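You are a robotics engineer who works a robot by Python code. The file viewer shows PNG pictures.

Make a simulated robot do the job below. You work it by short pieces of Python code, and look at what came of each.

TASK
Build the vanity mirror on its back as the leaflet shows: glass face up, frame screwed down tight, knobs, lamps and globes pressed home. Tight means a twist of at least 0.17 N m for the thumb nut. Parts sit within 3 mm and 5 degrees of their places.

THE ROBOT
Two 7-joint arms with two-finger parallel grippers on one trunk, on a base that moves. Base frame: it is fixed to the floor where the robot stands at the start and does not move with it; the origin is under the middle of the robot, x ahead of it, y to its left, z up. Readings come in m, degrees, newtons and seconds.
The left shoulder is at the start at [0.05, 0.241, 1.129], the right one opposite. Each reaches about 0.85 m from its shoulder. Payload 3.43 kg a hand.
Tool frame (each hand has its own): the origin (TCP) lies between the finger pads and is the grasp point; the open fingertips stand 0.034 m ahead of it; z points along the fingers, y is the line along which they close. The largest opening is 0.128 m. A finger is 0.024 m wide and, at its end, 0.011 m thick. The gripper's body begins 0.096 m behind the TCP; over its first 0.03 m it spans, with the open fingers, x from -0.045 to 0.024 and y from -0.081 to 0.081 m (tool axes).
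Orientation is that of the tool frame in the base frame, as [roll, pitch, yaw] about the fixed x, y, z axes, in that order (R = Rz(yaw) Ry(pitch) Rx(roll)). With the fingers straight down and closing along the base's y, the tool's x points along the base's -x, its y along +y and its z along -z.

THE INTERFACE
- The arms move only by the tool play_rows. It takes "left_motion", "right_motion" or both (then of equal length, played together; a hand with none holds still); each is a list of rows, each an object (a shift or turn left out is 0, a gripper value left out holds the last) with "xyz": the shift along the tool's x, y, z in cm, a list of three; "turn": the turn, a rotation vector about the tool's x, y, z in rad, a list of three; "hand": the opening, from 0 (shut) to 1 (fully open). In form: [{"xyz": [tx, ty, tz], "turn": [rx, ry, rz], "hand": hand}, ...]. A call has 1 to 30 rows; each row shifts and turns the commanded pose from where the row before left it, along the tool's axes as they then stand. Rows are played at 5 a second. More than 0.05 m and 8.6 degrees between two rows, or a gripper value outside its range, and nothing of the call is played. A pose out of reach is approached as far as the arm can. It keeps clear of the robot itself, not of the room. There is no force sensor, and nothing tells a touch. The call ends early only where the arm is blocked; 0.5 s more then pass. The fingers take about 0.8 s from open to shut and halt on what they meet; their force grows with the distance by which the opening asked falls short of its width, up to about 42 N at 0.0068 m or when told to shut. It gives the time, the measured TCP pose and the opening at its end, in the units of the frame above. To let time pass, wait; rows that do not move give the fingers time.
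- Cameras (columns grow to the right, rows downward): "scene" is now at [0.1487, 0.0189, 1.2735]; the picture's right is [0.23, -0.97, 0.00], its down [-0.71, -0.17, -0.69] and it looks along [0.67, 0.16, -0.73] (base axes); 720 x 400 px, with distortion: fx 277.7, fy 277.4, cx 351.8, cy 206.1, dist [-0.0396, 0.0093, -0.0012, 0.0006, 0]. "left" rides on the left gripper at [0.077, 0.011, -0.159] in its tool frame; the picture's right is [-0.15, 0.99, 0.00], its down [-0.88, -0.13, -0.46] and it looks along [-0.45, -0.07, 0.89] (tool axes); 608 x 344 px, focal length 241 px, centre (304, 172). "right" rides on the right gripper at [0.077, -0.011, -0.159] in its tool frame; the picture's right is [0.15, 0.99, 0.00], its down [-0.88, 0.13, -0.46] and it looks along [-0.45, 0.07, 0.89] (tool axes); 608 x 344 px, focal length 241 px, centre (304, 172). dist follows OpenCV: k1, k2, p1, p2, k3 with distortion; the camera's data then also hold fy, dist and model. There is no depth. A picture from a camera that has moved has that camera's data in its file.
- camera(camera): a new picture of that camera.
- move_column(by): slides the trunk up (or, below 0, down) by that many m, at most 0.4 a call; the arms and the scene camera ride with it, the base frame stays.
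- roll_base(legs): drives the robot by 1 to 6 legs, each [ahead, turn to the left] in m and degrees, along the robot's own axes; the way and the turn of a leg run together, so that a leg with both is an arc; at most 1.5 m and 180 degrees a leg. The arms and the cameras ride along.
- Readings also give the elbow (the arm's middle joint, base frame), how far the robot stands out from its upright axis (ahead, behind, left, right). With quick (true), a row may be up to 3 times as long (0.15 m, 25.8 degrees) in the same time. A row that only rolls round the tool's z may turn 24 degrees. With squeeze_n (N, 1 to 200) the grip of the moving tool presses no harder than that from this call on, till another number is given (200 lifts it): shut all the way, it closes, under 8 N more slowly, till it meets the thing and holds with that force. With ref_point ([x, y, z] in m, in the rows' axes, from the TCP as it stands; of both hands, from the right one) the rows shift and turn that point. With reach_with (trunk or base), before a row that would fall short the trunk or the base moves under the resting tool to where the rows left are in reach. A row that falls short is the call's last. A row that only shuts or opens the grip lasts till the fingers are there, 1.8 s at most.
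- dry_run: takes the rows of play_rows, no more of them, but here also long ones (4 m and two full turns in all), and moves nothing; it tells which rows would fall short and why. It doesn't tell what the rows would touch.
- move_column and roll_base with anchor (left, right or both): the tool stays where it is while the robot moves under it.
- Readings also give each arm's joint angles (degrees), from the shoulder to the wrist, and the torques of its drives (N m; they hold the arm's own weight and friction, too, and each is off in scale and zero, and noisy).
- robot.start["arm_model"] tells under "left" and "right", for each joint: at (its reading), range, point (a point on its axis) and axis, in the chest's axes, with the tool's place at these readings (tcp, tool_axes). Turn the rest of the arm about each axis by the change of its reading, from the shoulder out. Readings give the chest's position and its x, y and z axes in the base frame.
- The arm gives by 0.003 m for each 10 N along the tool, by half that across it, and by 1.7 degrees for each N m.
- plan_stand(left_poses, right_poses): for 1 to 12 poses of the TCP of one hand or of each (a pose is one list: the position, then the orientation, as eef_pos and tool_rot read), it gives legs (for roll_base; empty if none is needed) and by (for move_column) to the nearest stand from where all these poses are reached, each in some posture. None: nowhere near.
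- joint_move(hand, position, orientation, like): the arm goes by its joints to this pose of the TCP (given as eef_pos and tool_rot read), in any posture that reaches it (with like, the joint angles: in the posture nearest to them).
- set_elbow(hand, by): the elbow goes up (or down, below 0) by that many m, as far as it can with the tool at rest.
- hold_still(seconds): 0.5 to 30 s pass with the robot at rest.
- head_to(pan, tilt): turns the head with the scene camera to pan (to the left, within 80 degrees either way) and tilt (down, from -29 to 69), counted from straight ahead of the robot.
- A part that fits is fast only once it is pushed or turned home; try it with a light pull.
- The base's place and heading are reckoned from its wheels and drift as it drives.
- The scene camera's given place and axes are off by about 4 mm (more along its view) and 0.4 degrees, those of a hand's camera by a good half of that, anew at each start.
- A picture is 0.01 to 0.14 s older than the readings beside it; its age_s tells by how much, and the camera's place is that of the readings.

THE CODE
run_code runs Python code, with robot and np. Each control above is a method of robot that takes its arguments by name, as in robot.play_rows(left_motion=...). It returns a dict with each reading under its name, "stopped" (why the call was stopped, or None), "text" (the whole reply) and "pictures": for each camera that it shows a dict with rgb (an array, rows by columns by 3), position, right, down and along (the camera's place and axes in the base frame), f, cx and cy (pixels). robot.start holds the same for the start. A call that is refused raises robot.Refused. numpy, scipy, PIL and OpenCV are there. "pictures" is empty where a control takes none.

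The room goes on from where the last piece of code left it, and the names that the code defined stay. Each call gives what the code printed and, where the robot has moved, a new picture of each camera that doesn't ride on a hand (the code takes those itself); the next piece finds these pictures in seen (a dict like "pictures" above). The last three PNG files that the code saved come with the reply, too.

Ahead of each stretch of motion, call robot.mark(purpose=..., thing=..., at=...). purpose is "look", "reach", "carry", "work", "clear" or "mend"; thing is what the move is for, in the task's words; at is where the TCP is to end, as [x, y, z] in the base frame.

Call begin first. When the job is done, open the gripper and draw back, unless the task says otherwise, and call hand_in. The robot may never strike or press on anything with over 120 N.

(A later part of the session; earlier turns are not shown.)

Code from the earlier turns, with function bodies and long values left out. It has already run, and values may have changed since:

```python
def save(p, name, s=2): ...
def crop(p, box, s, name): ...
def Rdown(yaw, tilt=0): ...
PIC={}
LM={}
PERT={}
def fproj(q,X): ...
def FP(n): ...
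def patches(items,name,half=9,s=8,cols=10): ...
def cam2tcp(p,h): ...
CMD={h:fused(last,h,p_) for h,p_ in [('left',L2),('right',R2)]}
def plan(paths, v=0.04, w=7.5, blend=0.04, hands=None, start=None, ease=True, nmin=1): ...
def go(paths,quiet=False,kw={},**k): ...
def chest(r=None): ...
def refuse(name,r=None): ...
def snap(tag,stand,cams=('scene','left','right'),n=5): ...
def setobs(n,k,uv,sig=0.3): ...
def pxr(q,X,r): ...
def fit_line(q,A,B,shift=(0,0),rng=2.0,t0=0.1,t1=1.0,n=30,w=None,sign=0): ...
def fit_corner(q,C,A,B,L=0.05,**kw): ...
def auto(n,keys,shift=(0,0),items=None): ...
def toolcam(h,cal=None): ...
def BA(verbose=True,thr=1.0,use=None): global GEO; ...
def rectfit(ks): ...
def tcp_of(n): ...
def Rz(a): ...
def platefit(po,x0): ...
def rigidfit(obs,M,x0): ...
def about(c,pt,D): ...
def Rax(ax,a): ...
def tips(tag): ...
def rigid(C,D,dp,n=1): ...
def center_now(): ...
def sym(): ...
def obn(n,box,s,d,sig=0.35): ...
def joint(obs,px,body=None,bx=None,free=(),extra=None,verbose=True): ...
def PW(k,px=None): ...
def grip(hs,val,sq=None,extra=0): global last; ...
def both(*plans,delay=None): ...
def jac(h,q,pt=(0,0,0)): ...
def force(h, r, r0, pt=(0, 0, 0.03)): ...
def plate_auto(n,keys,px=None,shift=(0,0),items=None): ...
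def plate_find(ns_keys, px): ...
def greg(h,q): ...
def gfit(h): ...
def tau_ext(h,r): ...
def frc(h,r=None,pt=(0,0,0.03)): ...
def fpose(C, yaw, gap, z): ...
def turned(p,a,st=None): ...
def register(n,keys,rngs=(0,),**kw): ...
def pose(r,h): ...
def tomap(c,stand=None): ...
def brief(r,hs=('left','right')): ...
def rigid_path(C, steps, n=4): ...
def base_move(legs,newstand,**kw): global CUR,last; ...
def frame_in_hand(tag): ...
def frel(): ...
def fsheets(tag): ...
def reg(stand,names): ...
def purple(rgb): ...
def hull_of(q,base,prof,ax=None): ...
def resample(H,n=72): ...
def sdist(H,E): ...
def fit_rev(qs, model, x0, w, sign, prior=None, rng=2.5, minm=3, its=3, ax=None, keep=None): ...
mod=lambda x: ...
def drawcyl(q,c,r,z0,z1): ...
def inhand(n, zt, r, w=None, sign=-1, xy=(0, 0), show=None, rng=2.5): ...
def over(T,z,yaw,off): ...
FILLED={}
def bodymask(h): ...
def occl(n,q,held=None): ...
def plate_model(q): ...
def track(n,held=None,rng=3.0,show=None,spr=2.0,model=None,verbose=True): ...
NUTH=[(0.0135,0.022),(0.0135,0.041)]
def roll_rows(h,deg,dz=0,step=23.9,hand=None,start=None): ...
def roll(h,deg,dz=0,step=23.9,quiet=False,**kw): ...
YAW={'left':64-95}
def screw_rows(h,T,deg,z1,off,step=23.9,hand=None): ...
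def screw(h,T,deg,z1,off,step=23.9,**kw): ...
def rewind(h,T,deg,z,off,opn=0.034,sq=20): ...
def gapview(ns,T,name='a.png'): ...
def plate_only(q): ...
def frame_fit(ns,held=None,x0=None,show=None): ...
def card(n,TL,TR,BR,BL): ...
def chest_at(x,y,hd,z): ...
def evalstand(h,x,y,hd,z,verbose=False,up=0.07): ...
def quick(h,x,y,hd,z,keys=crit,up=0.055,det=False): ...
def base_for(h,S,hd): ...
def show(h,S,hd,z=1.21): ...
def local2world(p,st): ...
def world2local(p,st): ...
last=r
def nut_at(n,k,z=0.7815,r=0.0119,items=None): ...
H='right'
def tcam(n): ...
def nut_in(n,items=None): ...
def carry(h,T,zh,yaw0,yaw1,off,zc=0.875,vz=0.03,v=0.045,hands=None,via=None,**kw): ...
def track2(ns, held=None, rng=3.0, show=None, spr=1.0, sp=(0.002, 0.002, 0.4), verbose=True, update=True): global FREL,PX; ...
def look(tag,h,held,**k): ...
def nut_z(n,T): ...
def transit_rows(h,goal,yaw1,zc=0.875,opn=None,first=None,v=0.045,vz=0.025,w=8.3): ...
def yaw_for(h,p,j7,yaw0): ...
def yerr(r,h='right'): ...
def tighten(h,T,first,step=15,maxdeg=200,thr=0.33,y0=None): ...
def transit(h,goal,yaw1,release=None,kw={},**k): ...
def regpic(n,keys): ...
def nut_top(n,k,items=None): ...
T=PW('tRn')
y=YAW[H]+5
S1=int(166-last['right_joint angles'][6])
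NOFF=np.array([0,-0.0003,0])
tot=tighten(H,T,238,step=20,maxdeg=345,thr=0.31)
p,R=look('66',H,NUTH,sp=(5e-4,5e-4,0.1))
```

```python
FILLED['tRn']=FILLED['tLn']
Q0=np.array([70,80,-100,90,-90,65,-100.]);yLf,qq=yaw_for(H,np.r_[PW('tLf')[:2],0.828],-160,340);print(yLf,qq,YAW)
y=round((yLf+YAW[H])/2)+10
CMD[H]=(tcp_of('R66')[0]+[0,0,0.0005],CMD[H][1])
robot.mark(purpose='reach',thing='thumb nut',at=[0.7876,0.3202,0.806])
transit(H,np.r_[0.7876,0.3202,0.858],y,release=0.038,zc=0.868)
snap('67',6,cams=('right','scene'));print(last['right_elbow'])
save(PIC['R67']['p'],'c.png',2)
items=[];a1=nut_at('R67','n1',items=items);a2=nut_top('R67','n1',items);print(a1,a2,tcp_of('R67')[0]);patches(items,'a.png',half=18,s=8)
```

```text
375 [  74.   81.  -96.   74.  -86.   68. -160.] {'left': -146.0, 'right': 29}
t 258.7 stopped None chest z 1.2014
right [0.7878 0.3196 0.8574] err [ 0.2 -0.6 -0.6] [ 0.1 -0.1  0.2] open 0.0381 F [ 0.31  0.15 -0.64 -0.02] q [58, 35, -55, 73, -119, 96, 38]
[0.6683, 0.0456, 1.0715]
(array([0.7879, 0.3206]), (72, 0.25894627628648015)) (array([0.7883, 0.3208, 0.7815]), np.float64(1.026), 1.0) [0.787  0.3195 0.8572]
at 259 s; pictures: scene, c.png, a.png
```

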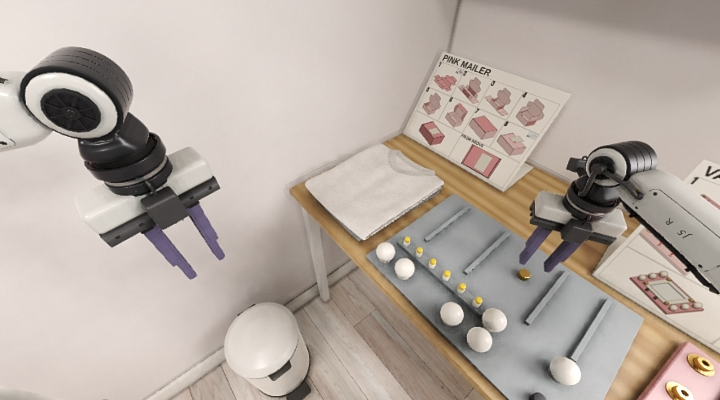

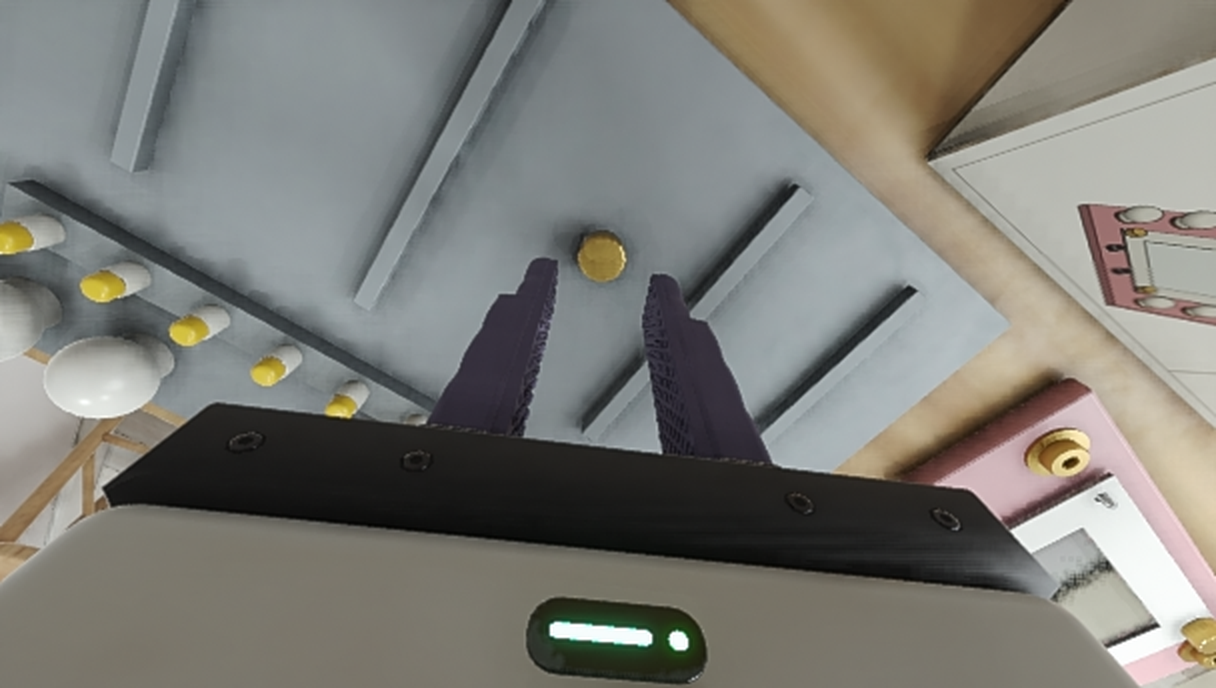

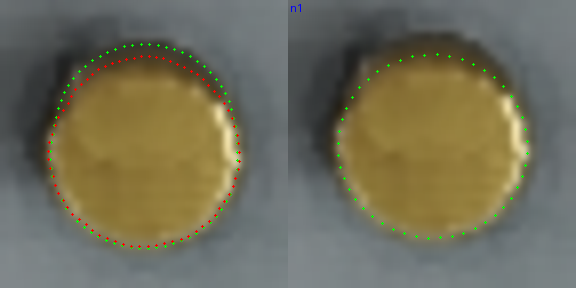

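```python
c=(a1[0]+a2[0][:2])/2;CMD[H]=(tcp_of('R67')[0],CMD[H][1]);y=YAW[H]
tgt=np.r_[c,0.8061]
go({H:[(tgt+[0,0,0.03],Rdown(y)),(tgt,Rdown(y))]},v=[0.02,0.014],blend=0.01)
r=grip([H],0.0,sq=200);brief(r,(H,));assert 0.020<r['right_opening']<0.025
snap('68',6,cams=('right',));x=nut_in('R68');print(tcp_of('R68')[0])
T=PW('tLf');NOFF=np.array([0,-0.0003,0])
robot.mark(purpose='carry',thing='thumb nut',at=[float(T[0]),float(T[1]),0.828])
carry(H,T,0.866,y,yLf,NOFF,zc=0.872,w=8.3)
look('69',H,NUTH,sp=(1e-3,1e-3,0.2),show='c.png');T=PW('tLf');items=[];x=nut_in('R69',items)
q=FP('R69');items.append((q,'t',fproj(q,T)[0],drawcyl(q,T,0.003,0.7879,T[2])));patches(items,'a.png',half=20,s=12);print(last['right_elbow'])
```

```text
t 260.1 stopped None chest z 1.2014
right [0.7873 0.32   0.8068] err [-0.8 -0.7  0.7] [ 0.1 -0.2  0.1] open 0.0381 F [ 0.01 -0.31  0.01 -0.01] q [55, 33, -56, 68, -121, 90, 36]
t 260.8 stopped None chest z 1.2014
right [0.7873 0.3199 0.8067] err [-0.8 -0.8  0.6] [ 0.1 -0.2  0.1] open 0.0224 F [-0.08  0.01 -0.13  0.03] q [55, 33, -56, 68, -121, 90, 36]
R68 nut in hand [ 0.2 -0.1] (51, 0.13629238856874143)
[0.7876 0.3203 0.8073]
t 266.0 stopped None chest z 1.2014
right [ 0.8801 -0.0256  0.8662] err [1.  0.1 0.2] [-0.1  0.1  0. ] open 0.0224 F [ 0.13  0.15 -1.47 -0.02] q [46, 82, -57, 77, -93, 78, -159]
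vis [ 0.8797 -0.0253  0.8659] err [ 0.6  0.5 -0.1] [-0.13  0.09  0.03] PX [ 0.7823 -0.1157 -3.8506]
R69 nut in hand [ 0.35 -0.52] (39, 0.17630456982489517)
[0.6287, -0.1771, 1.1666]
at 266 s; pictures: scene, c.png, a.png
```

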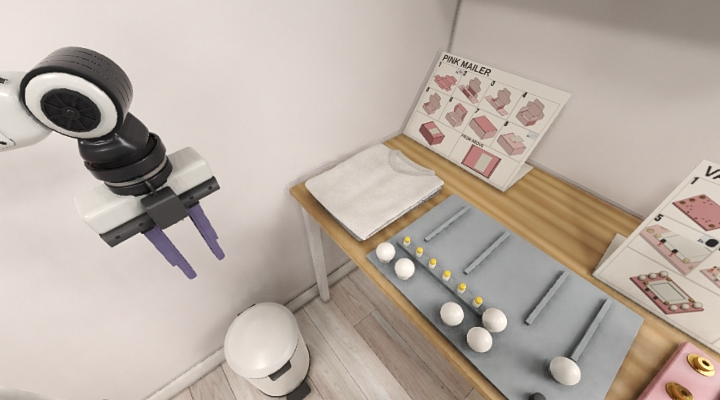

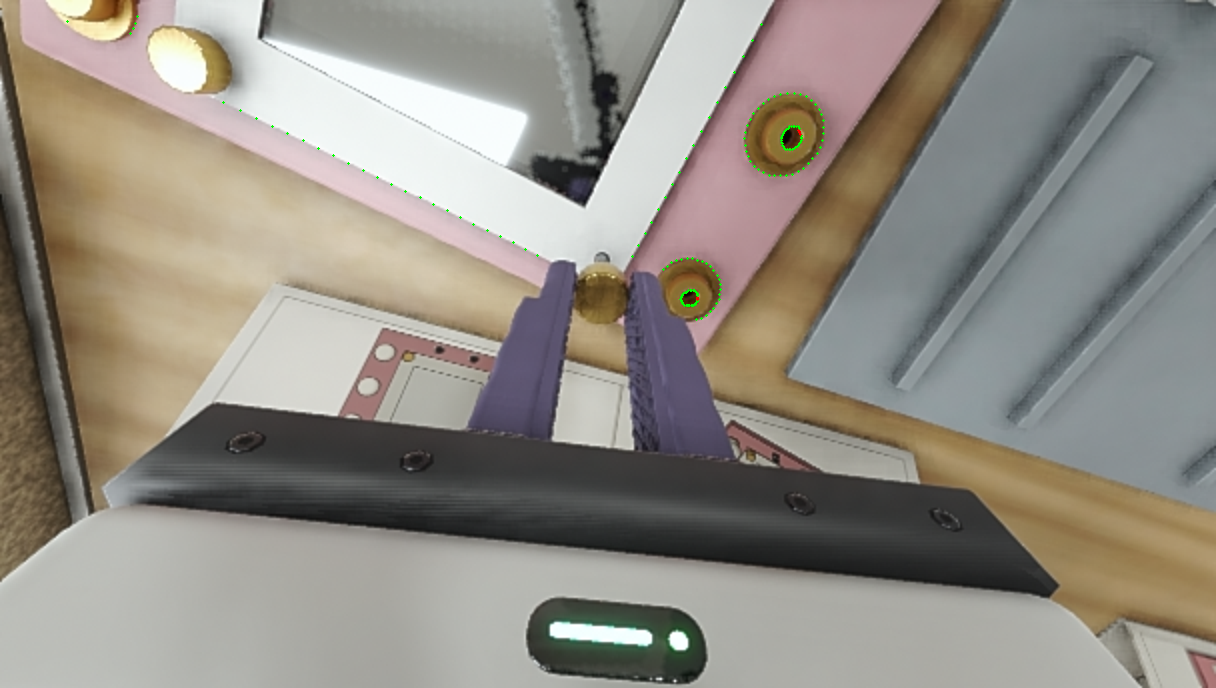

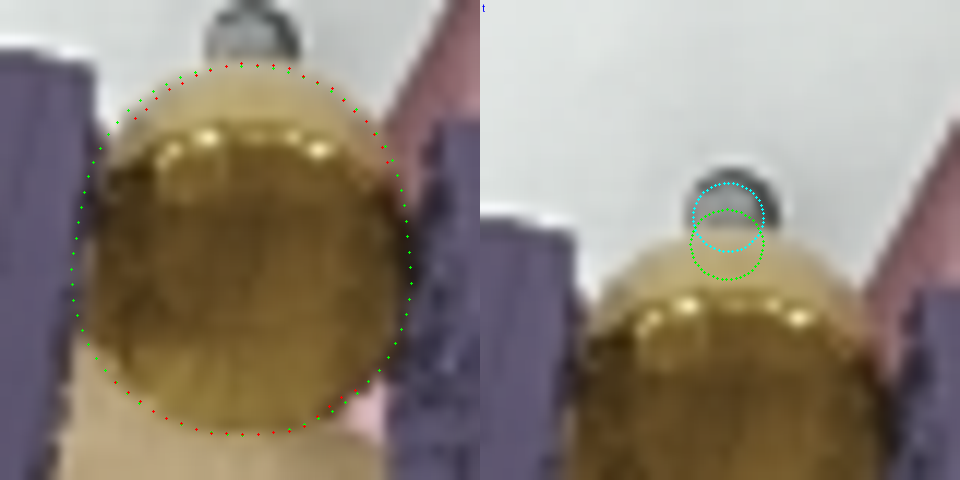

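```python
NOFF=np.array([0.0003,-0.0003,0]);CMD[H]=(tcp_of('R69')[0],CMD[H][1]);y=YAW[H]+6;YAW[H]=y
go({H:[over(T,0.843,y,NOFF),over(T,0.8280,y,NOFF)]},v=[0.012,0.005],blend=0.004)
p,R=look('70',H,NUTH,sp=(3e-4,3e-4,0.05));print({k:v for k,v in last.items() if 'allow' in k})
assert p[2]<0.831
robot.mark(purpose='work',thing='thumb nut',at=[float(T[0]),float(T[1]),0.826])
S1=min(336,int(168-last['right_joint angles'][6]))
r=screw(H,T,S1,0.8274,NOFF,squeeze_n=200)
p,R=look('71',H,NUTH,sp=(3e-4,3e-4,0.05));print(S1,nut_z('R70',T),nut_z('R71',T))
NOFF=np.array([0,-0.0003,0])
for z in (0.8274,0.8268):
    r=rewind(H,T,S1,z,NOFF,sq=200);assert not r['stopped']
    r=screw(H,T,S1,z-0.0009,NOFF);assert not r['stopped']
p,R=look('72',H,NUTH,sp=(5e-4,5e-4,0.1));print(nut_z('R72',PW('tLf')),PW('tLf'),T)
```

```text
t 267.6 stopped None chest z 1.2015
right [ 0.8787 -0.026   0.8305] err [-1.  -0.3  2.5] [ 0.1 -0.1  0.1] open 0.022 F [ 0.49  0.07 -5.25 -0.02] q [43, 80, -59, 74, -93, 73, -166]
vis [ 0.8795 -0.0262  0.8303] err [-0.2 -0.4  2.3] [ 0.08 -0.11  0.16] PX [ 0.7823 -0.1157 -3.8583]
{"right joints allow a turn about the tool's z of": [330.0, 0.0]}
t 271.0 stopped None chest z 1.1989
right [ 0.8789 -0.0248  0.8297] err [-0.6  0.9  2.3] [-0.1  0.1 -0.2] open 0.0219 F [ 0.12  1.27 -1.53 -0.03] q [42, 80, -57, 74, -94, 74, 168]
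tau7 0.16 ext 0.024
vis [ 0.8796 -0.0258  0.8292] err [ 0.1 -0.1  1.8] [-0.09  0.01 -0.17] PX [ 0.7823 -0.1156 -3.8593]
334 (np.float64(0.8042), (41, 0.15980221509140113)) (np.float64(0.8037), (38, 0.09392687973405209))
t 275.4 stopped None chest z 1.2019
right [ 0.8794 -0.0267  0.8291] err [ 0.  -0.9  1.7] [ 0.2 -0.   0.1] open 0.0228 F [-0.09  0.06 -0.5   0.01] q [42, 79, -58, 74, -93, 73, -167]
t 278.8 stopped None chest z 1.2022
right [ 0.8791 -0.0252  0.8274] err [-0.2  0.7  0.9] [ 0.2 -0.1 -0.3] open 0.0228 F [ 0.89 -0.91 -0.58  0.01] q [40, 79, -55, 74, -94, 73, 168]
tau7 0.14 ext 0.004
t 283.4 stopped None chest z 1.2007
right [ 0.8792 -0.0253  0.8275] err [-0.2  0.5  0.7] [ 0.  -0.1  0.3] open 0.0228 F [-0.09 -0.05 -0.79 -0.02] q [42, 79, -58, 74, -94, 73, -167]
t 286.6 stopped None chest z 1.2016
right [ 0.8794 -0.025   0.827 ] err [0.1 0.9 1.1] [ 0.1 -0.1  0.1] open 0.0228 F [-0.55  0.27 -3.27 -0.04] q [39, 79, -54, 74, -94, 73, 167]
tau7 0.17 ext 0.034
vis [ 0.8795 -0.0257  0.8266] err [0.2 0.3 0.7] [ 0.05 -0.1   0.19] PX [ 0.7822 -0.1153 -3.8667]
(np.float64(0.8017), (40, 0.16240728290774847)) [ 0.8795 -0.0258  0.7956] [ 0.8795 -0.0262  0.7956]
at 287 s; pictures: scene
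```

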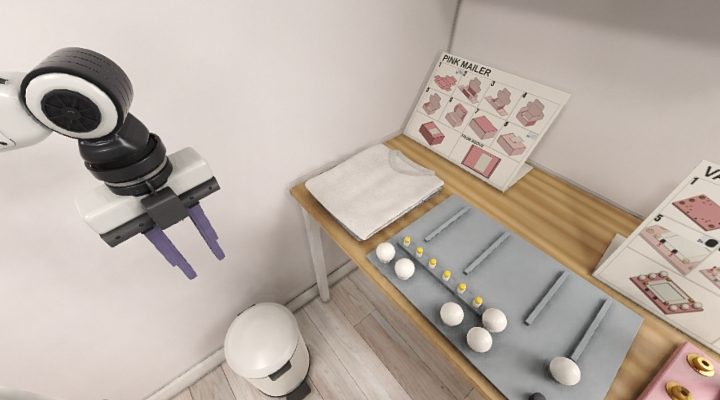

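```python
r=rewind(H,T,S1,0.8258,NOFF,sq=200)
tot=tighten(H,T,263,step=17.5,maxdeg=345,thr=0.31,y0=-0.05)
p,R=look('73',H,NUTH,sp=(5e-4,5e-4,0.1));print(tot,nut_z('R73',PW('tLf')),YAW)
```

```text
t 291.2 stopped None chest z 1.1977
right [ 0.8798 -0.0254  0.8262] err [0.4 0.4 0.4] [ 0.3  0.  -0.2] open 0.0222 F [-0.26 -0.08 -0.65 -0.01] q [42, 80, -59, 74, -93, 73, -166]
t 294.5 stopped None chest z 1.1992
right [ 0.8795 -0.0269  0.8247] err [ 0.3 -0.7 -0.5] [-0.   0.   0.2] open 0.0221 F [ 0.01 -0.1   4.2   0.06] q [40, 79, -56, 74, -94, 73, 96]
tau7 0.07 ext -0.066
   turned 263 torque -0.07 by give 0.16
t 295.1 stopped None chest z 1.1992
right [ 0.8795 -0.0269  0.8246] err [ 0.3 -0.7 -0.6] [-0.1 -0.1  0.3] open 0.0221 F [ 0.25  0.08  4.43 -0.14] q [40, 79, -56, 74, -94, 73, 114]
tau7 0.27 ext 0.134
   turned 280.5 torque 0.13 by give 0.22
t 295.7 stopped None chest z 1.1992
right [ 0.8795 -0.0269  0.8246] err [ 0.3 -0.8 -0.5] [-0.   0.   0.9] open 0.0221 F [ 0.5  -0.31  4.31 -0.41] q [40, 79, -56, 74, -94, 73, 131]
tau7 0.55 ext 0.414
   turned 298.0 torque 0.41 by give 0.57
vis [ 0.8796 -0.0262  0.8251] err [ 0.4 -0.1 -0. ] [ 0.09 -0.02  0.93] PX [ 0.7824 -0.1154 -3.9193]
298.0 (np.float64(0.801), (39, 0.12289541526862363)) {'left': -146.0, 'right': 83.0}
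at 296 s; pictures: scene
```

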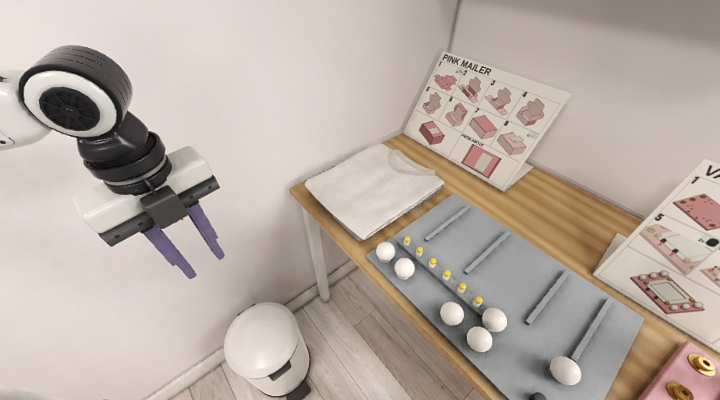

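```python
FILLED['tLf']=FILLED['tLn']
items=[]
for n,k in [('L31','k1'),('L31','k2'),('L32','k2'),('L33','k1'),('L33','k2'),('R50','k2'),('R58','k1'),('R31','k1')]:
    q=FP(n);c=LM[k];items.append((q,n+k,fproj(q,np.r_[c[:2],0.777])[0],drawcyl(q,c,0.0105,0.7678,0.785)))
for n,k in [('R59','kL'),('R59','kR'),('R62','kL'),('R33','kL')]:
    q=FP(n);c=PW(k);items.append((q,n+k,fproj(q,c)[0],drawcyl(q,c,0.0025,0.782,c[2])))
patches(items,'a.png',half=28,s=6,cols=4)
q=FP('R49');crop(PIC['R49']['p'],(495,225,608,330),10,'b.png')
```

```text
at 296 s; pictures: a.png, b.png
```

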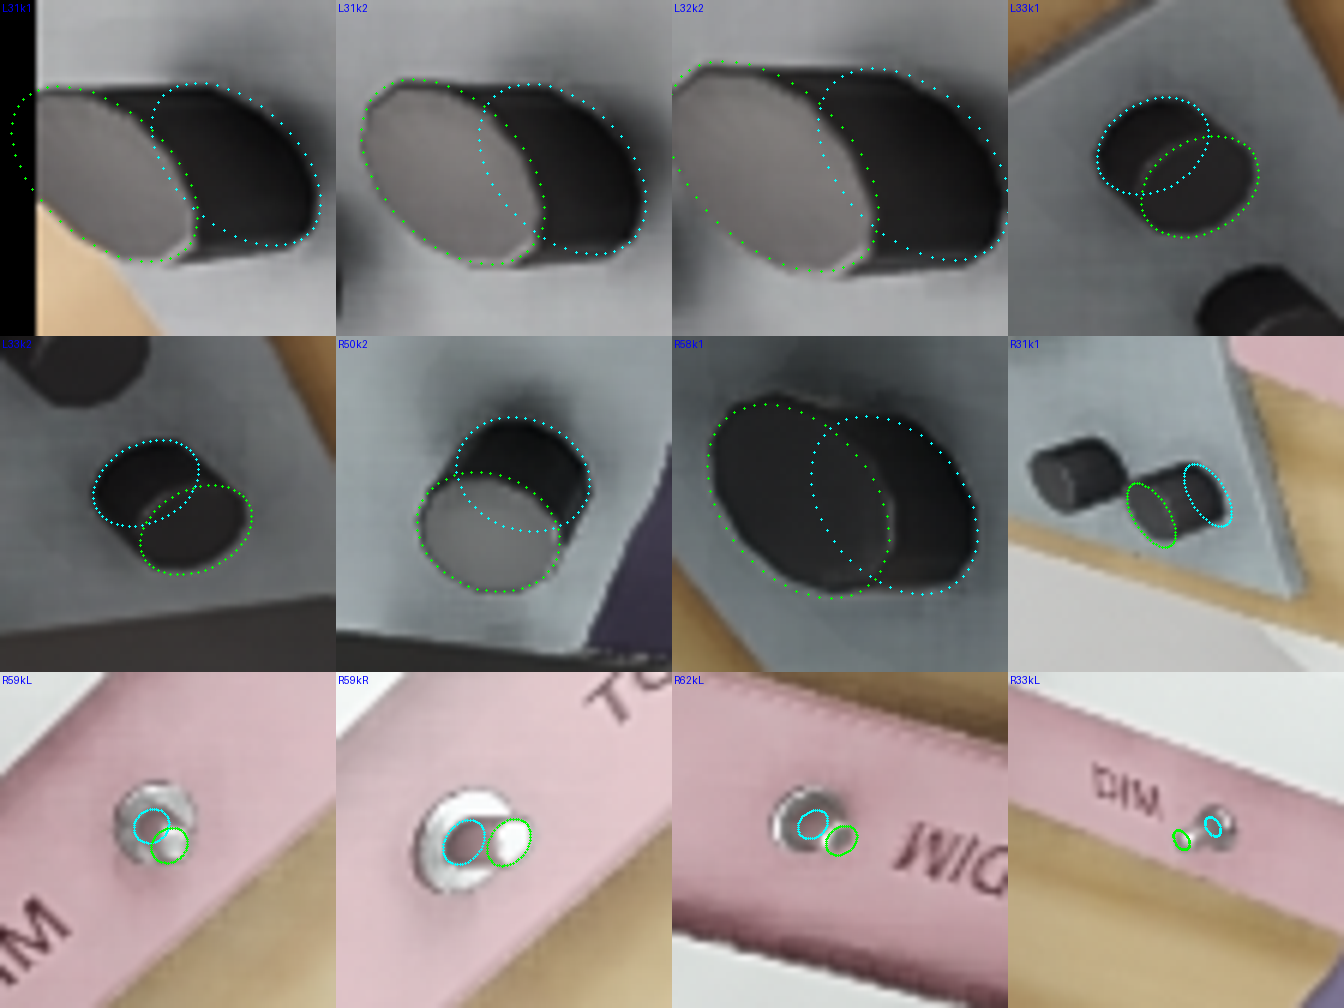

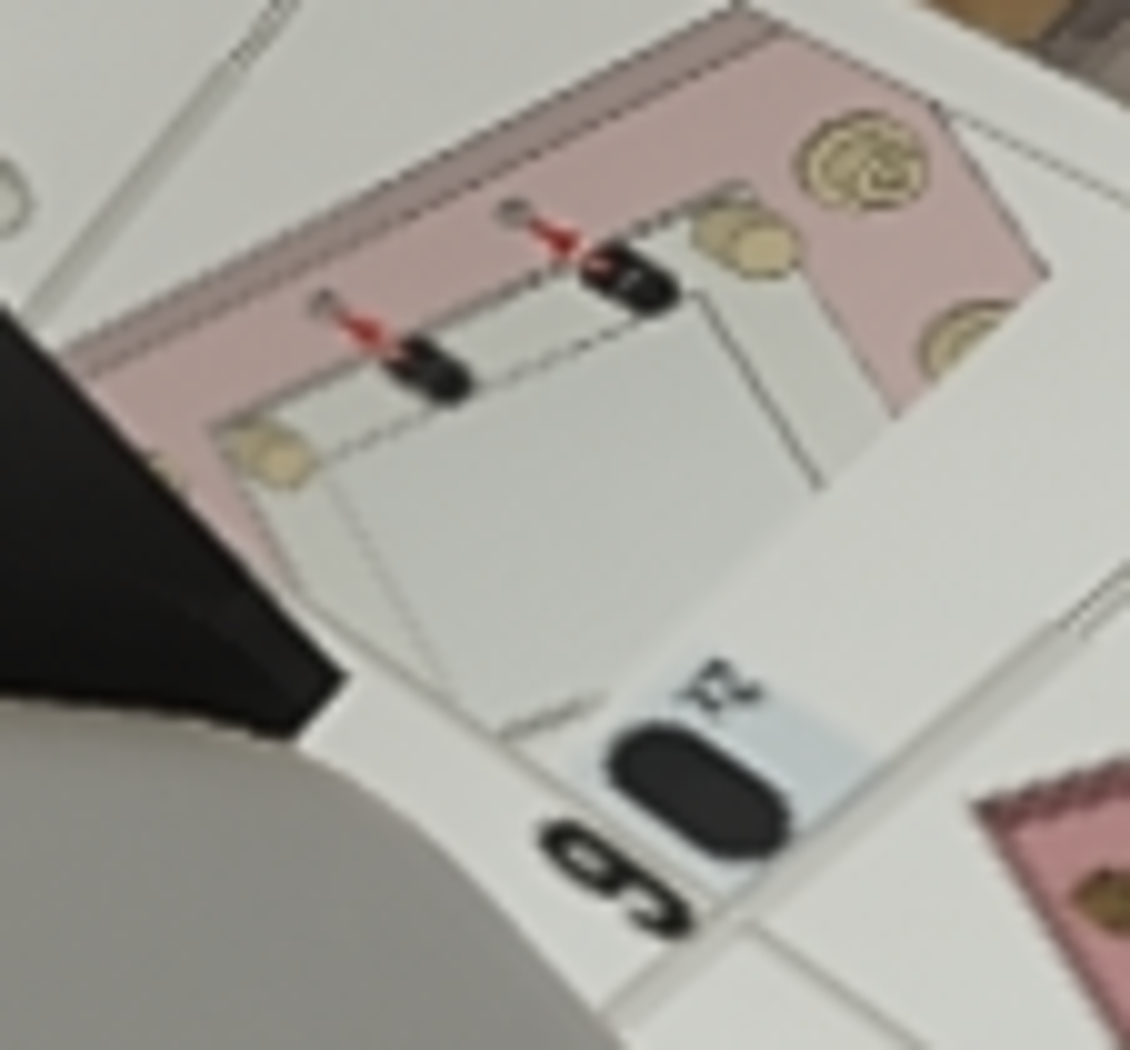

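```python
CMD[H]=(tcp_of('R73')[0],CMD[H][1])
path,a=transit_rows(H,np.r_[LM['k1'][:2],0.845],192,zc=0.86);rows,end,_=plan({H:path+[(np.r_[LM['k1'][:2],0.807],Rdown(192))]},**{**a,'v':a['v']+[0.02]})
txt=robot.dry_run(right_motion=rows[H])['text'];print(len(rows[H]),txt)
if 'every row' in txt:
    robot.mark(purpose='reach',thing='knob',at=[*map(float,LM['k1'][:2]),0.8075])
    transit(H,np.r_[LM['k1'][:2],0.845],192,release=0.036,zc=0.86)
    snap('74',6,cams=('right','scene'));save(PIC['R74']['p'],'c.png',2)
```

```text
19 every row is in reach
t 300.9 stopped None chest z 1.1992
right [0.5906 0.1172 0.8461] err [-0.1  0.9  1.1] [-0.1 -0.2  0.2] open 0.0361 F [ 0.09 -0.26  0.86  0.05] q [37, 79, -64, 138, -116, 80, 89]
at 301 s; pictures: scene, c.png
```

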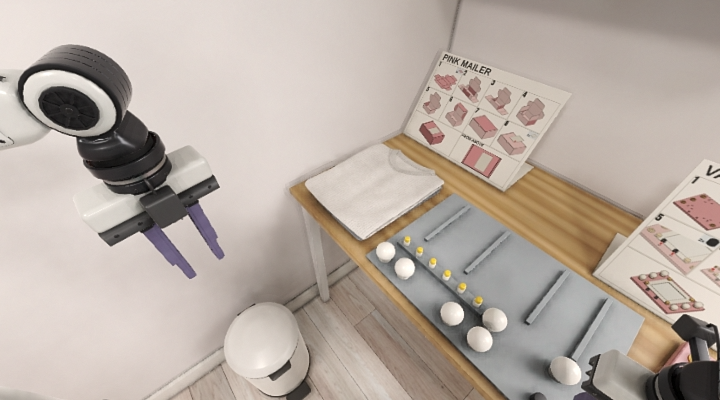

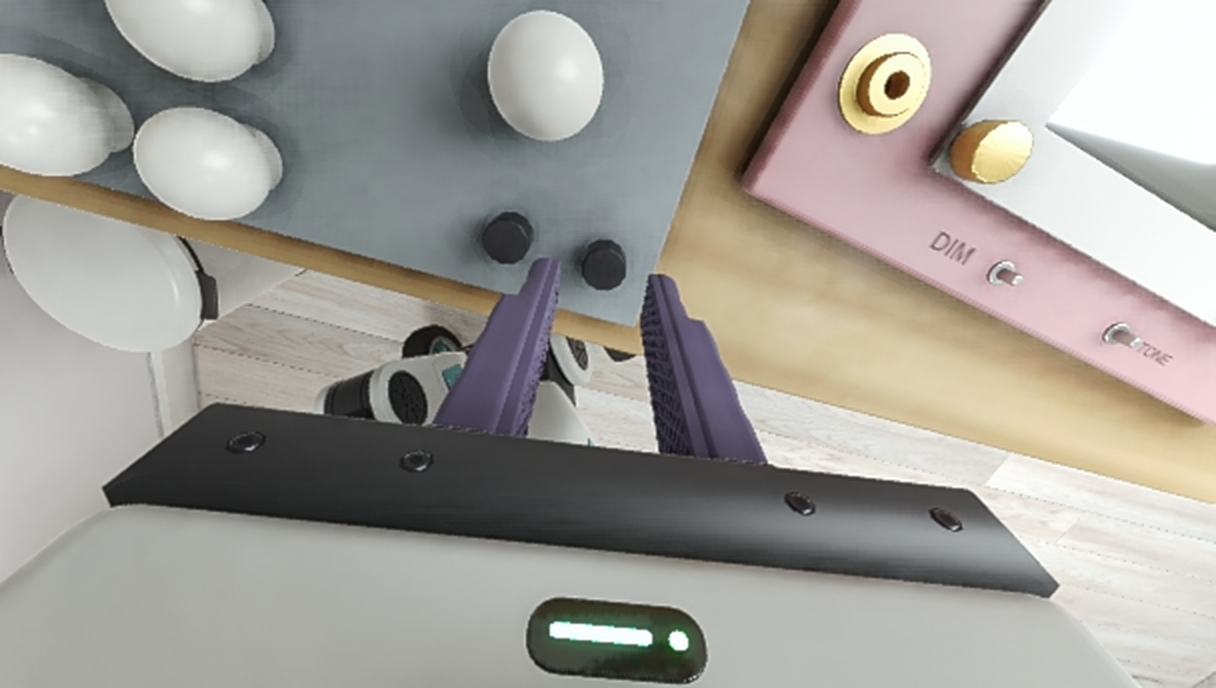

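```python
WL=[1/3]*3
def knob_at(n,k,items=None):
    x,it,st=fit_rev([FP(n)],lambda x:(np.r_[x[:2],0],[(0.0103,0.785),(0.0103,0.768)]),LM[k][:2],WL,1)
    if items is not None: items+=it
    return x,st
def knob_in(n,zt,items=None):
    x,it,st=fit_rev([tcam(n)],lambda x:(np.r_[x[:2],0],[(0.0103,zt),(0.0103,zt+0.017)]),[0,0],WL,1)
    if items is not None: items+=it
    print(n,'knob in hand',(x*1e3).round(2),st);return np.r_[x,0]
regpic('R74',['b1','b3']);items=[]
c,st=knob_at('R74','k1',items);print(c,st,knob_at('R74','k2',items),tcp_of('R74')[0])
assert np.linalg.norm(c-LM['k1'][:2])<0.002
CMD[H]=(tcp_of('R74')[0],CMD[H][1]);y=YAW[H];tgt=np.r_[c,0.8075]
go({H:[(tgt+[0,0,0.025],Rdown(y)),(tgt,Rdown(y))]},v=[0.02,0.014],blend=0.01)
r=grip([H],0.0,sq=200);brief(r,(H,))
snap('75',6,cams=('right',));regpic('R75',['b1']);ZG=tcp_of('R75')[0][2];print(tcp_of('R75')[0]);x=knob_in('R75',ZG-0.785,items)
patches(items,'a.png',half=20,s=8)
```

```text
R74 pert [-0.  -0.1  0. ] [ 0.01  0.03 -0.04] cost 0.1
[0.5916 0.1162] (72, 0.2529823707444069) (array([0.588 , 0.1641]), (71, 0.3894925569363386)) [0.5904 0.117  0.8457]
t 302.1 stopped None chest z 1.1992
right [0.593  0.1153 0.8079] err [ 1.4 -0.9  0.4] [-0.1 -0.2  0.2] open 0.0361 F [ 0.44 -0.15 -1.37  0.01] q [33, 76, -66, 134, -122, 76, 88]
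t 302.8 stopped None chest z 1.1992
right [0.5927 0.1148 0.8079] err [ 1.1 -1.4  0.4] [-0.1 -0.2  0.2] open 0.0208 F [ 0.39  0.2  -1.39  0.01] q [33, 76, -66, 134, -122, 76, 88]
R75 pert [-0.1 -0.4 -0.3] [ 0.04 -0.01  0.  ] cost 0.2
[0.5924 0.1156 0.807 ]
R75 knob in hand [-0.69 -0.33] (42, 0.23787491044139975)
at 303 s; pictures: scene, a.png
```

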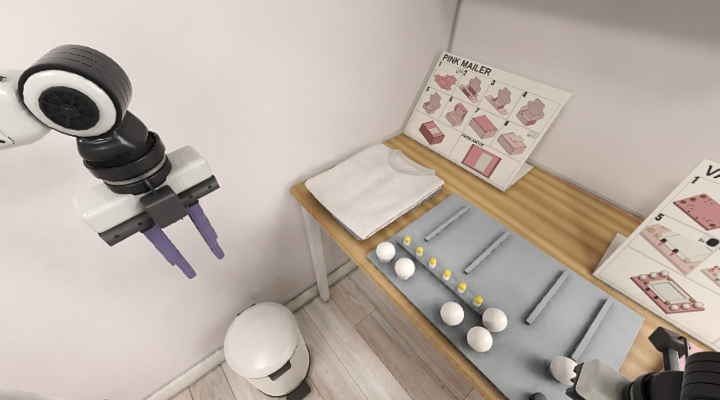

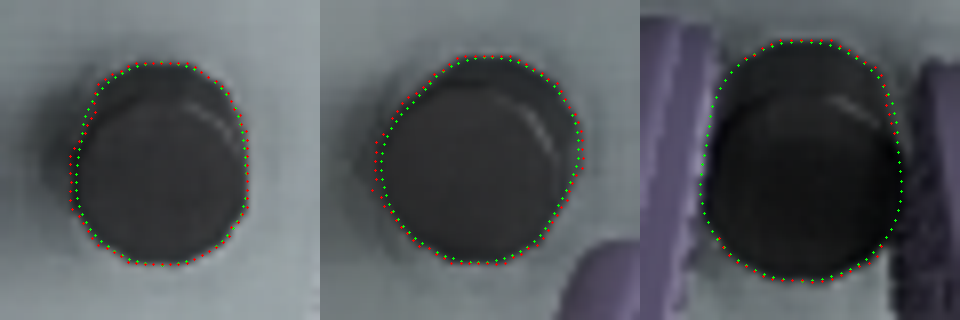

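```python
KOFF=np.array([-0.0007,-0.0003,0]);T=PW('kR');KH=[(0.0125,0.021),(0.0125,0.041)]
robot.mark(purpose='carry',thing='knob',at=[float(T[0]),float(T[1]),0.822])
CMD[H]=(tcp_of('R75')[0],CMD[H][1])
carry(H,T,0.855,YAW[H],180,KOFF,zc=0.858,via=(0.635,-0.01))
look('76',H,KH,sp=(1e-3,1e-3,0.2),show='c.png');T=PW('kR');items=[];x=knob_in('R76',ZG-0.785,items)
q=FP('R76');items.append((q,'t',fproj(q,T)[0],drawcyl(q,T,0.0025,0.782,T[2])));patches(items,'a.png',half=20,s=12);print(T)
```

```text
t 305.3 stopped None chest z 1.2001
right [ 0.6527 -0.1467  0.8555] err [-0.2  0.1  0.5] [-0.3 -0.1 -0.1] open 0.0208 F [ 0.34  0.04 -0.82 -0.01] q [33, 124, -87, 123, -86, 36, 40]
vis [ 0.6528 -0.1466  0.8556] err [-0.2  0.3  0.6] [-0.35 -0.07 -0.11] PX [ 0.7817 -0.1155 -3.8506]
R76 knob in hand [-0.81 -0.07] (45, 0.28463938775830816)
[ 0.6516 -0.1468  0.7916]
at 305 s; pictures: scene, c.png, a.png
```

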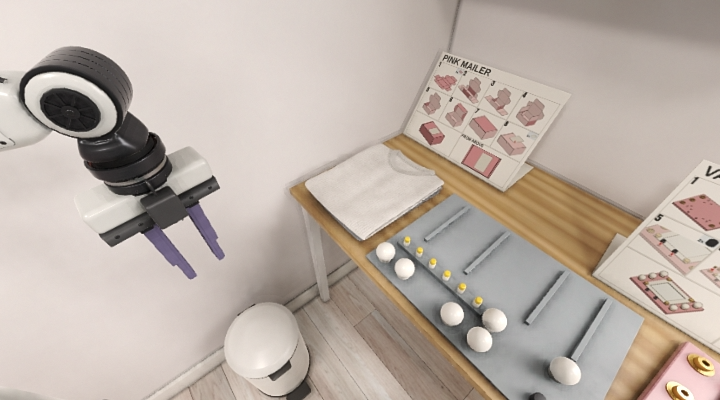

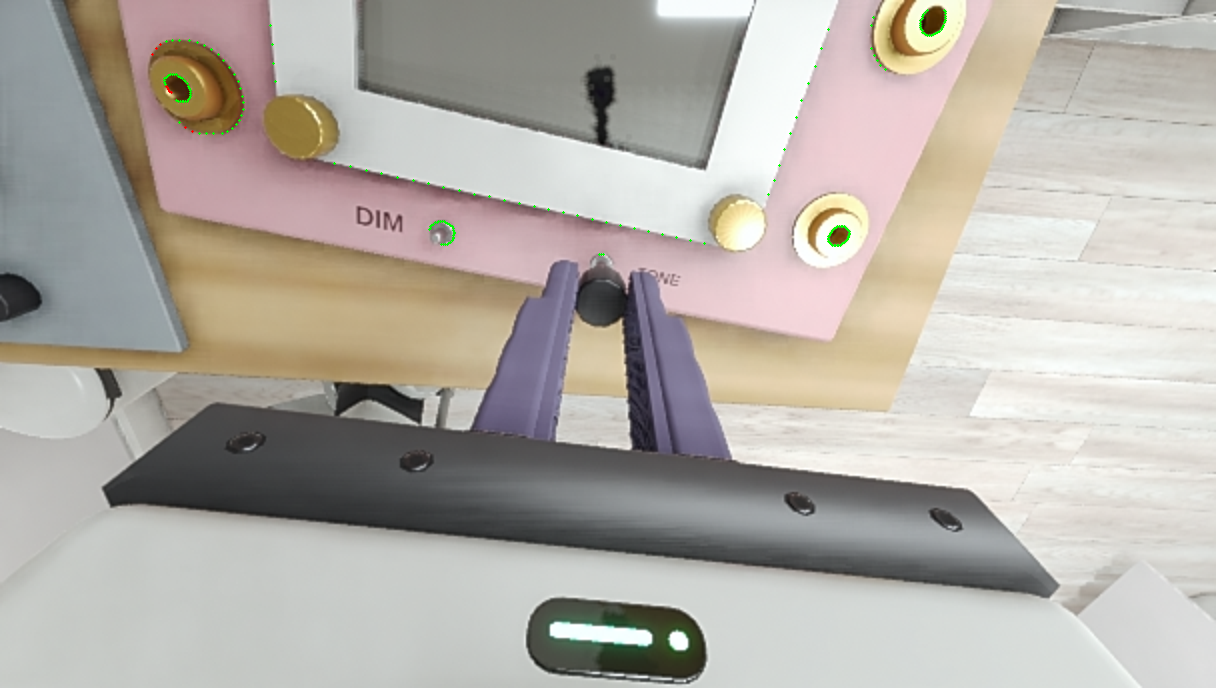

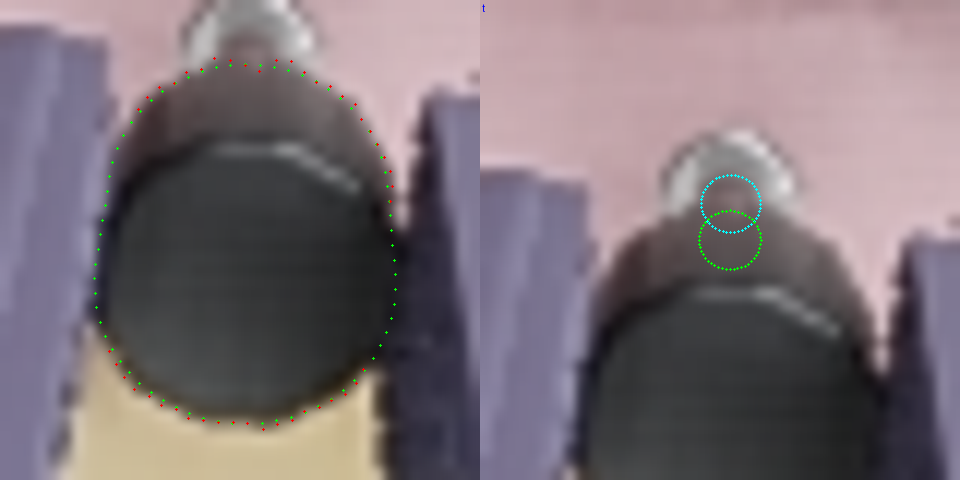

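```python
KOFF=np.array([-0.00075,-0.0002,0]);CMD[H]=tcp_of('R76');y=YAW[H];F0=frc(H)[0]
robot.mark(purpose='work',thing='knob',at=[float(T[0]),float(T[1]),0.8215])
go({H:[over(T,0.836,y,KOFF),over(T,0.8235,y,KOFF)]},v=[0.012,0.004],blend=0.004)
p,R=look('77',H,KH,sp=(3e-4,3e-4,0.05));print('knob bottom',p[2]-0.0392,'dF',frc(H)[0]-F0);knob_in('R77',ZG-0.785)
```

```text
t 306.9 stopped None chest z 1.2001
right [ 0.6524 -0.1469  0.8238] err [0.1 0.1 0.3] [ 0.5  0.1 -0.1] open 0.0208 F [ 0.74  0.09 -3.35 -0.01] q [32, 119, -90, 120, -90, 32, 42]
vis [ 0.6523 -0.1469  0.8233] err [-0.1  0.1 -0.2] [ 0.4   0.08 -0.06] PX [ 0.7816 -0.1156 -3.8404]
knob bottom 0.7841155010440654 dF [ 0.4   0.05 -2.53  0.  ]
R77 knob in hand [-0.92 -0.44] (41, 0.31985238666435656)
at 307 s; pictures: scene
```

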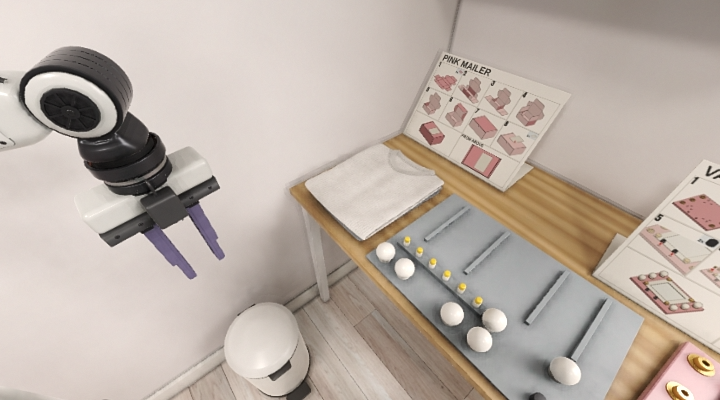

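```python
go({H:[over(T,0.8175,y,KOFF)]},v=0.003)
p,R=look('78',H,KH,sp=(3e-4,3e-4,0.05));print('knob bottom',p[2]-0.0392,'dF',frc(H)[0]-F0);knob_in('R78',ZG-0.785)
def knob_z(n,T):
    x,it,st=fit_rev([FP(n)],lambda x:(np.r_[T[:2],x[0]],[(0.0103,0),(0.0103,-0.017)]),[0.80],WL,1);return round(x[0],4),st
print(knob_z('R77',T),knob_z('R78',T))
```

```text
t 307.8 stopped None chest z 1.1997
right [ 0.6524 -0.1465  0.8215] err [0.1 0.5 4. ] [ 0.2  0.1 -0.2] open 0.0208 F [ 1.72  0.83 -8.34 -0.01] q [32, 119, -90, 120, -91, 32, 43]
vis [ 0.6524 -0.1471  0.8209] err [ 0.1 -0.   3.4] [ 0.11  0.06 -0.15] PX [ 0.7816 -0.1156 -3.8352]
knob bottom 0.7816617678414166 dF [ 1.38  0.79 -7.52  0.  ]
R78 knob in hand [-0.97 -0.5 ] (43, 0.3408077592972334)
(np.float64(0.8021), (41, 0.3694164469372272)) (np.float64(0.7994), (43, 0.401175879562908))
at 308 s; pictures: scene
```

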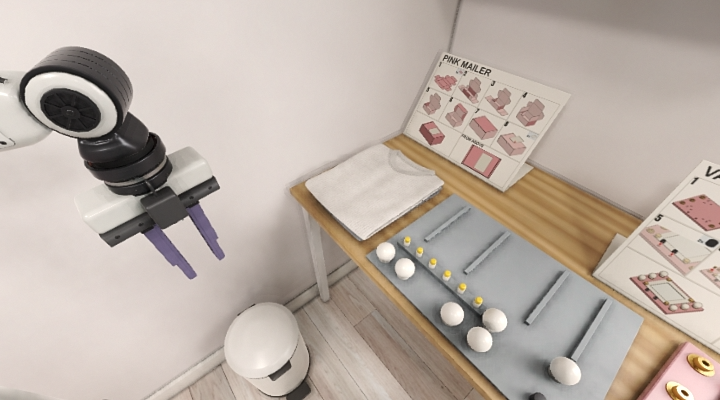

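```python
go({H:[over(T,0.8140,y,KOFF)]},v=0.003)
p,R=look('79',H,KH,sp=(3e-4,3e-4,0.05));print('knob bottom',p[2]-0.0392,'dF',frc(H)[0]-F0,knob_z('R79',T))
go({H:[over(T,0.8232,y,KOFF)]},v=0.004)
p,R=look('80',H,KH,sp=(3e-4,3e-4,0.05));print('knob bottom',p[2]-0.0392,'dF',frc(H)[0]-F0,knob_z('R80',T))
```

```text
t 308.3 stopped None chest z 1.1998
right [ 0.6524 -0.1465  0.8215] err [0.1 0.5 7.5] [ 0.2 -0.  -0.1] open 0.0207 F [  2.35   0.78 -20.7    0.01] q [32, 118, -90, 119, -91, 32, 43]
vis [ 0.6524 -0.1471  0.8208] err [ 0.1 -0.1  6.8] [ 0.13 -0.03 -0.11] PX [ 0.7816 -0.1156 -3.8239]
knob bottom 0.7815970356289864 dF [  2.01   0.74 -19.88   0.02] (np.float64(0.7994), (43, 0.3843036595384698))
t 309.3 stopped None chest z 1.2009
right [ 0.6525 -0.1465  0.8215] err [ 0.2  0.5 -1.7] [ 0.1  0.2 -0.1] open 0.0207 F [ 0.95  0.98  6.21 -0.03] q [31, 119, -90, 120, -91, 32, 43]
vis [ 0.6525 -0.147   0.8209] err [ 0.2  0.  -2.3] [ 0.05  0.23 -0.04] PX [ 0.7816 -0.1155 -3.8237]
knob bottom 0.7816724084588977 dF [ 0.61  0.94  7.03 -0.02] (np.float64(0.7995), (43, 0.4148225998556291))
at 309 s; pictures: scene
```

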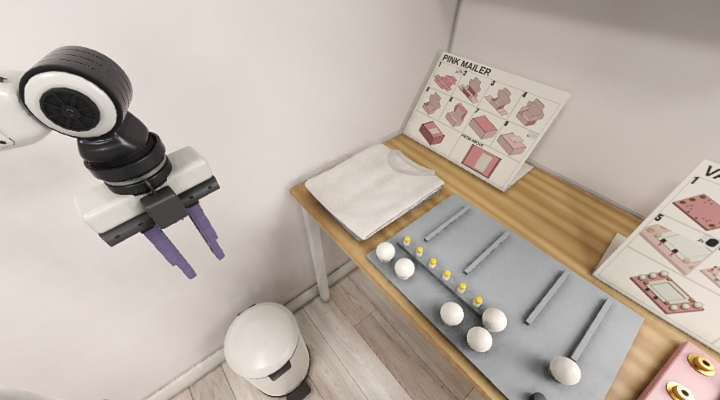

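```python
FILLED['kR']=[(0.0115,0.782),(0.0115,0.7995)]
robot.mark(purpose='reach',thing='knob',at=[0.588,0.1641,0.8075])
transit(H,np.r_[0.588,0.1641,0.842],192,release=0.036,zc=0.856)
snap('81',6,cams=('right',));regpic('R81',['b1','b3','b2']);items=[]
c,st=knob_at('R81','k2',items);print(c,st,tcp_of('R81')[0])
assert np.linalg.norm(c-LM['k2'][:2])<0.002 and st[0]>50
CMD[H]=(tcp_of('R81')[0],CMD[H][1]);y=YAW[H];tgt=np.r_[c,0.8075]
go({H:[(tgt+[0,0,0.022],Rdown(y)),(tgt,Rdown(y))]},v=[0.02,0.014],blend=0.01)
r=grip([H],0.0,sq=200);brief(r,(H,));assert 0.019<r['right_opening']<0.023
snap('82',6,cams=('right',));regpic('R82',['b1']);ZG=tcp_of('R82')[0][2];print(tcp_of('R82')[0]);KOFF=knob_in('R82',ZG-0.785,items)
T=PW('kL');robot.mark(purpose='carry',thing='knob',at=[float(T[0]),float(T[1]),0.822])
CMD[H]=(tcp_of('R82')[0],CMD[H][1])
carry(H,T,0.855,YAW[H],180,KOFF,zc=0.858,via=(0.63,0.05))
look('83',H,KH,sp=(1e-3,1e-3,0.2),show='c.png');T=PW('kL');x=knob_in('R83',ZG-0.785,items)
q=FP('R83');items.append((q,'t',fproj(q,T)[0],drawcyl(q,T,0.0025,0.782,T[2])));patches(items,'a.png',half=20,s=8);print(T,knob_z('R83',PW('kR')))
```

```text
t 312.4 stopped None chest z 1.2008
right [0.5866 0.1651 0.8452] err [-1.4  1.   3.2] [ 0.3 -0.  -0.1] open 0.0357 F [ 0.29  0.17 -0.56  0.05] q [40, 67, -63, 134, -117, 88, 93]
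R81 pert [ 0.7 -0.3 -0.4] [ 0.05  0.09 -0.04] cost 0.9
[0.5881 0.164 ] (72, 0.29915272555921946) [0.5874 0.1643 0.8449]
t 313.6 stopped None chest z 1.2008
right [0.5869 0.1632 0.8073] err [-1.3 -0.8 -0.2] [ 0.3  0.1 -0.1] open 0.0357 F [ 0.23  0.24 -0.65 -0.03] q [36, 66, -66, 130, -122, 83, 91]
t 314.6 stopped None chest z 1.2008
right [0.5884 0.1647 0.8083] err [0.2 0.8 0.8] [ 0.3  0.1 -0.1] open 0.0207 F [ 0.07 -0.15 -0.41  0.02] q [36, 66, -66, 130, -122, 83, 92]
R82 pert [ 0.3  0.  -0. ] [0.   0.03 0.01] cost 0.1
[0.5879 0.1643 0.8077]
R82 knob in hand [-0.25 -0.11] (44, 0.3422707337734488)
t 316.8 stopped None chest z 1.1983
right [ 0.6569 -0.0687  0.8531] err [-0.3 -1.6 -1.9] [0.2 0.  0. ] open 0.0207 F [-0.01 -0.15 -0.25  0.02] q [32, 116, -76, 128, -97, 44, 60]
vis [ 0.6568 -0.0687  0.851 ] err [-0.3 -1.5 -4. ] [0.14 0.03 0.06] PX [ 0.7817 -0.1154 -3.7804]
R83 knob in hand [-0.29 -0.03] (44, 0.2762095254825726)
[ 0.6569 -0.0671  0.7916] (np.float64(0.799), (72, 0.2603331135121718))
at 317 s; pictures: scene, c.png, a.png
```

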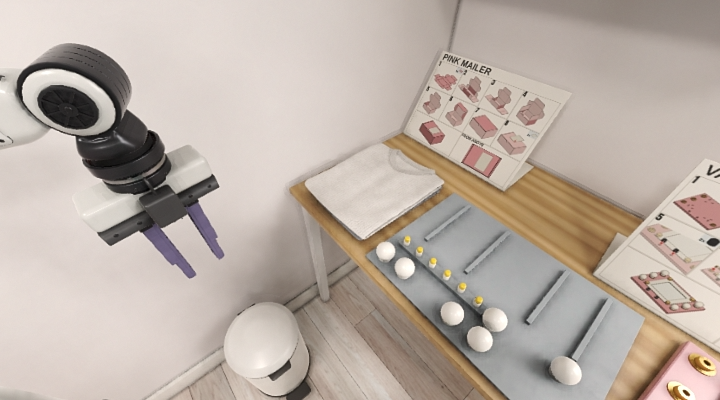

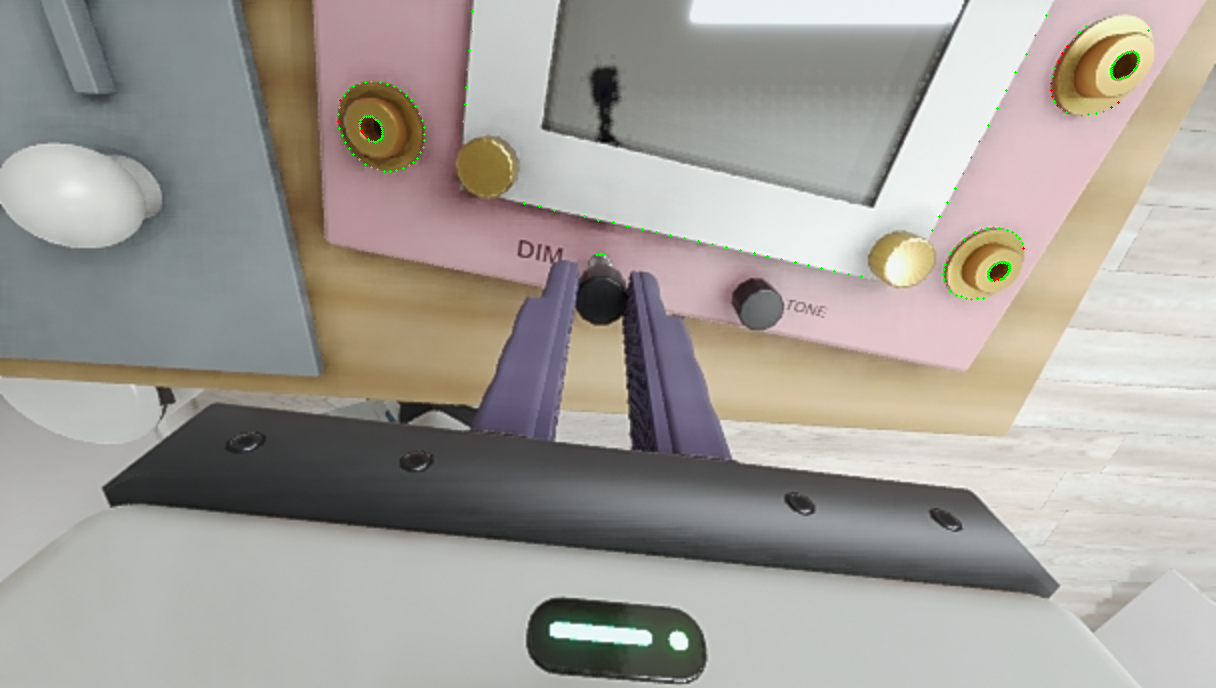

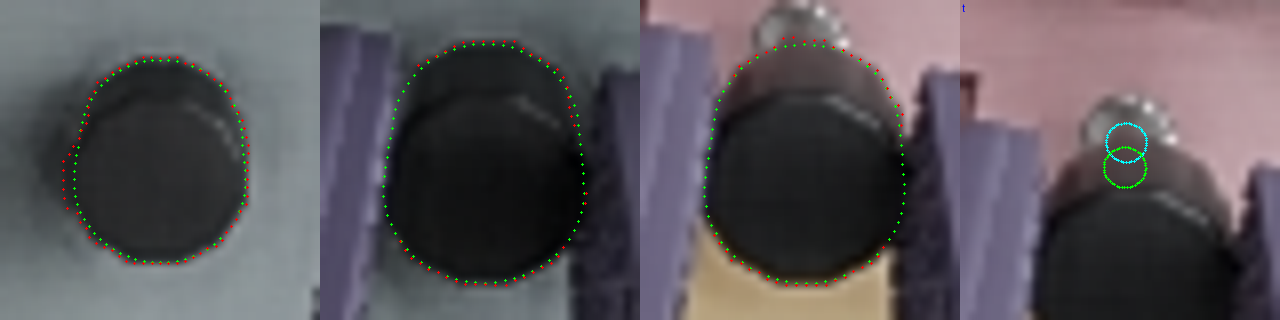

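```python
print(tomap(cam2tcp(PIC['R83']['p'],H))[0],PERT['R83'])
p_=robot.camera(camera='right')['pictures']['right'];print(tomap(cam2tcp(p_,H))[0])
look('84',H,KH,sp=(1e-3,1e-3,0.2));print(PERT['R84'])
```

```text
[ 0.6568 -0.0686  0.8519] [ 0.     -0.0004  0.0008  0.0002  0.0003  0.0004]
[ 0.6568 -0.0685  0.8507]
vis [ 0.6568 -0.0687  0.851 ] err [-0.3 -1.5 -4. ] [0.14 0.03 0.07] PX [ 0.7817 -0.1154 -3.7715]
[ 0.     -0.0004  0.0008  0.0002  0.0004  0.0002]
at 317 s; pictures: none, as the robot has not moved
```

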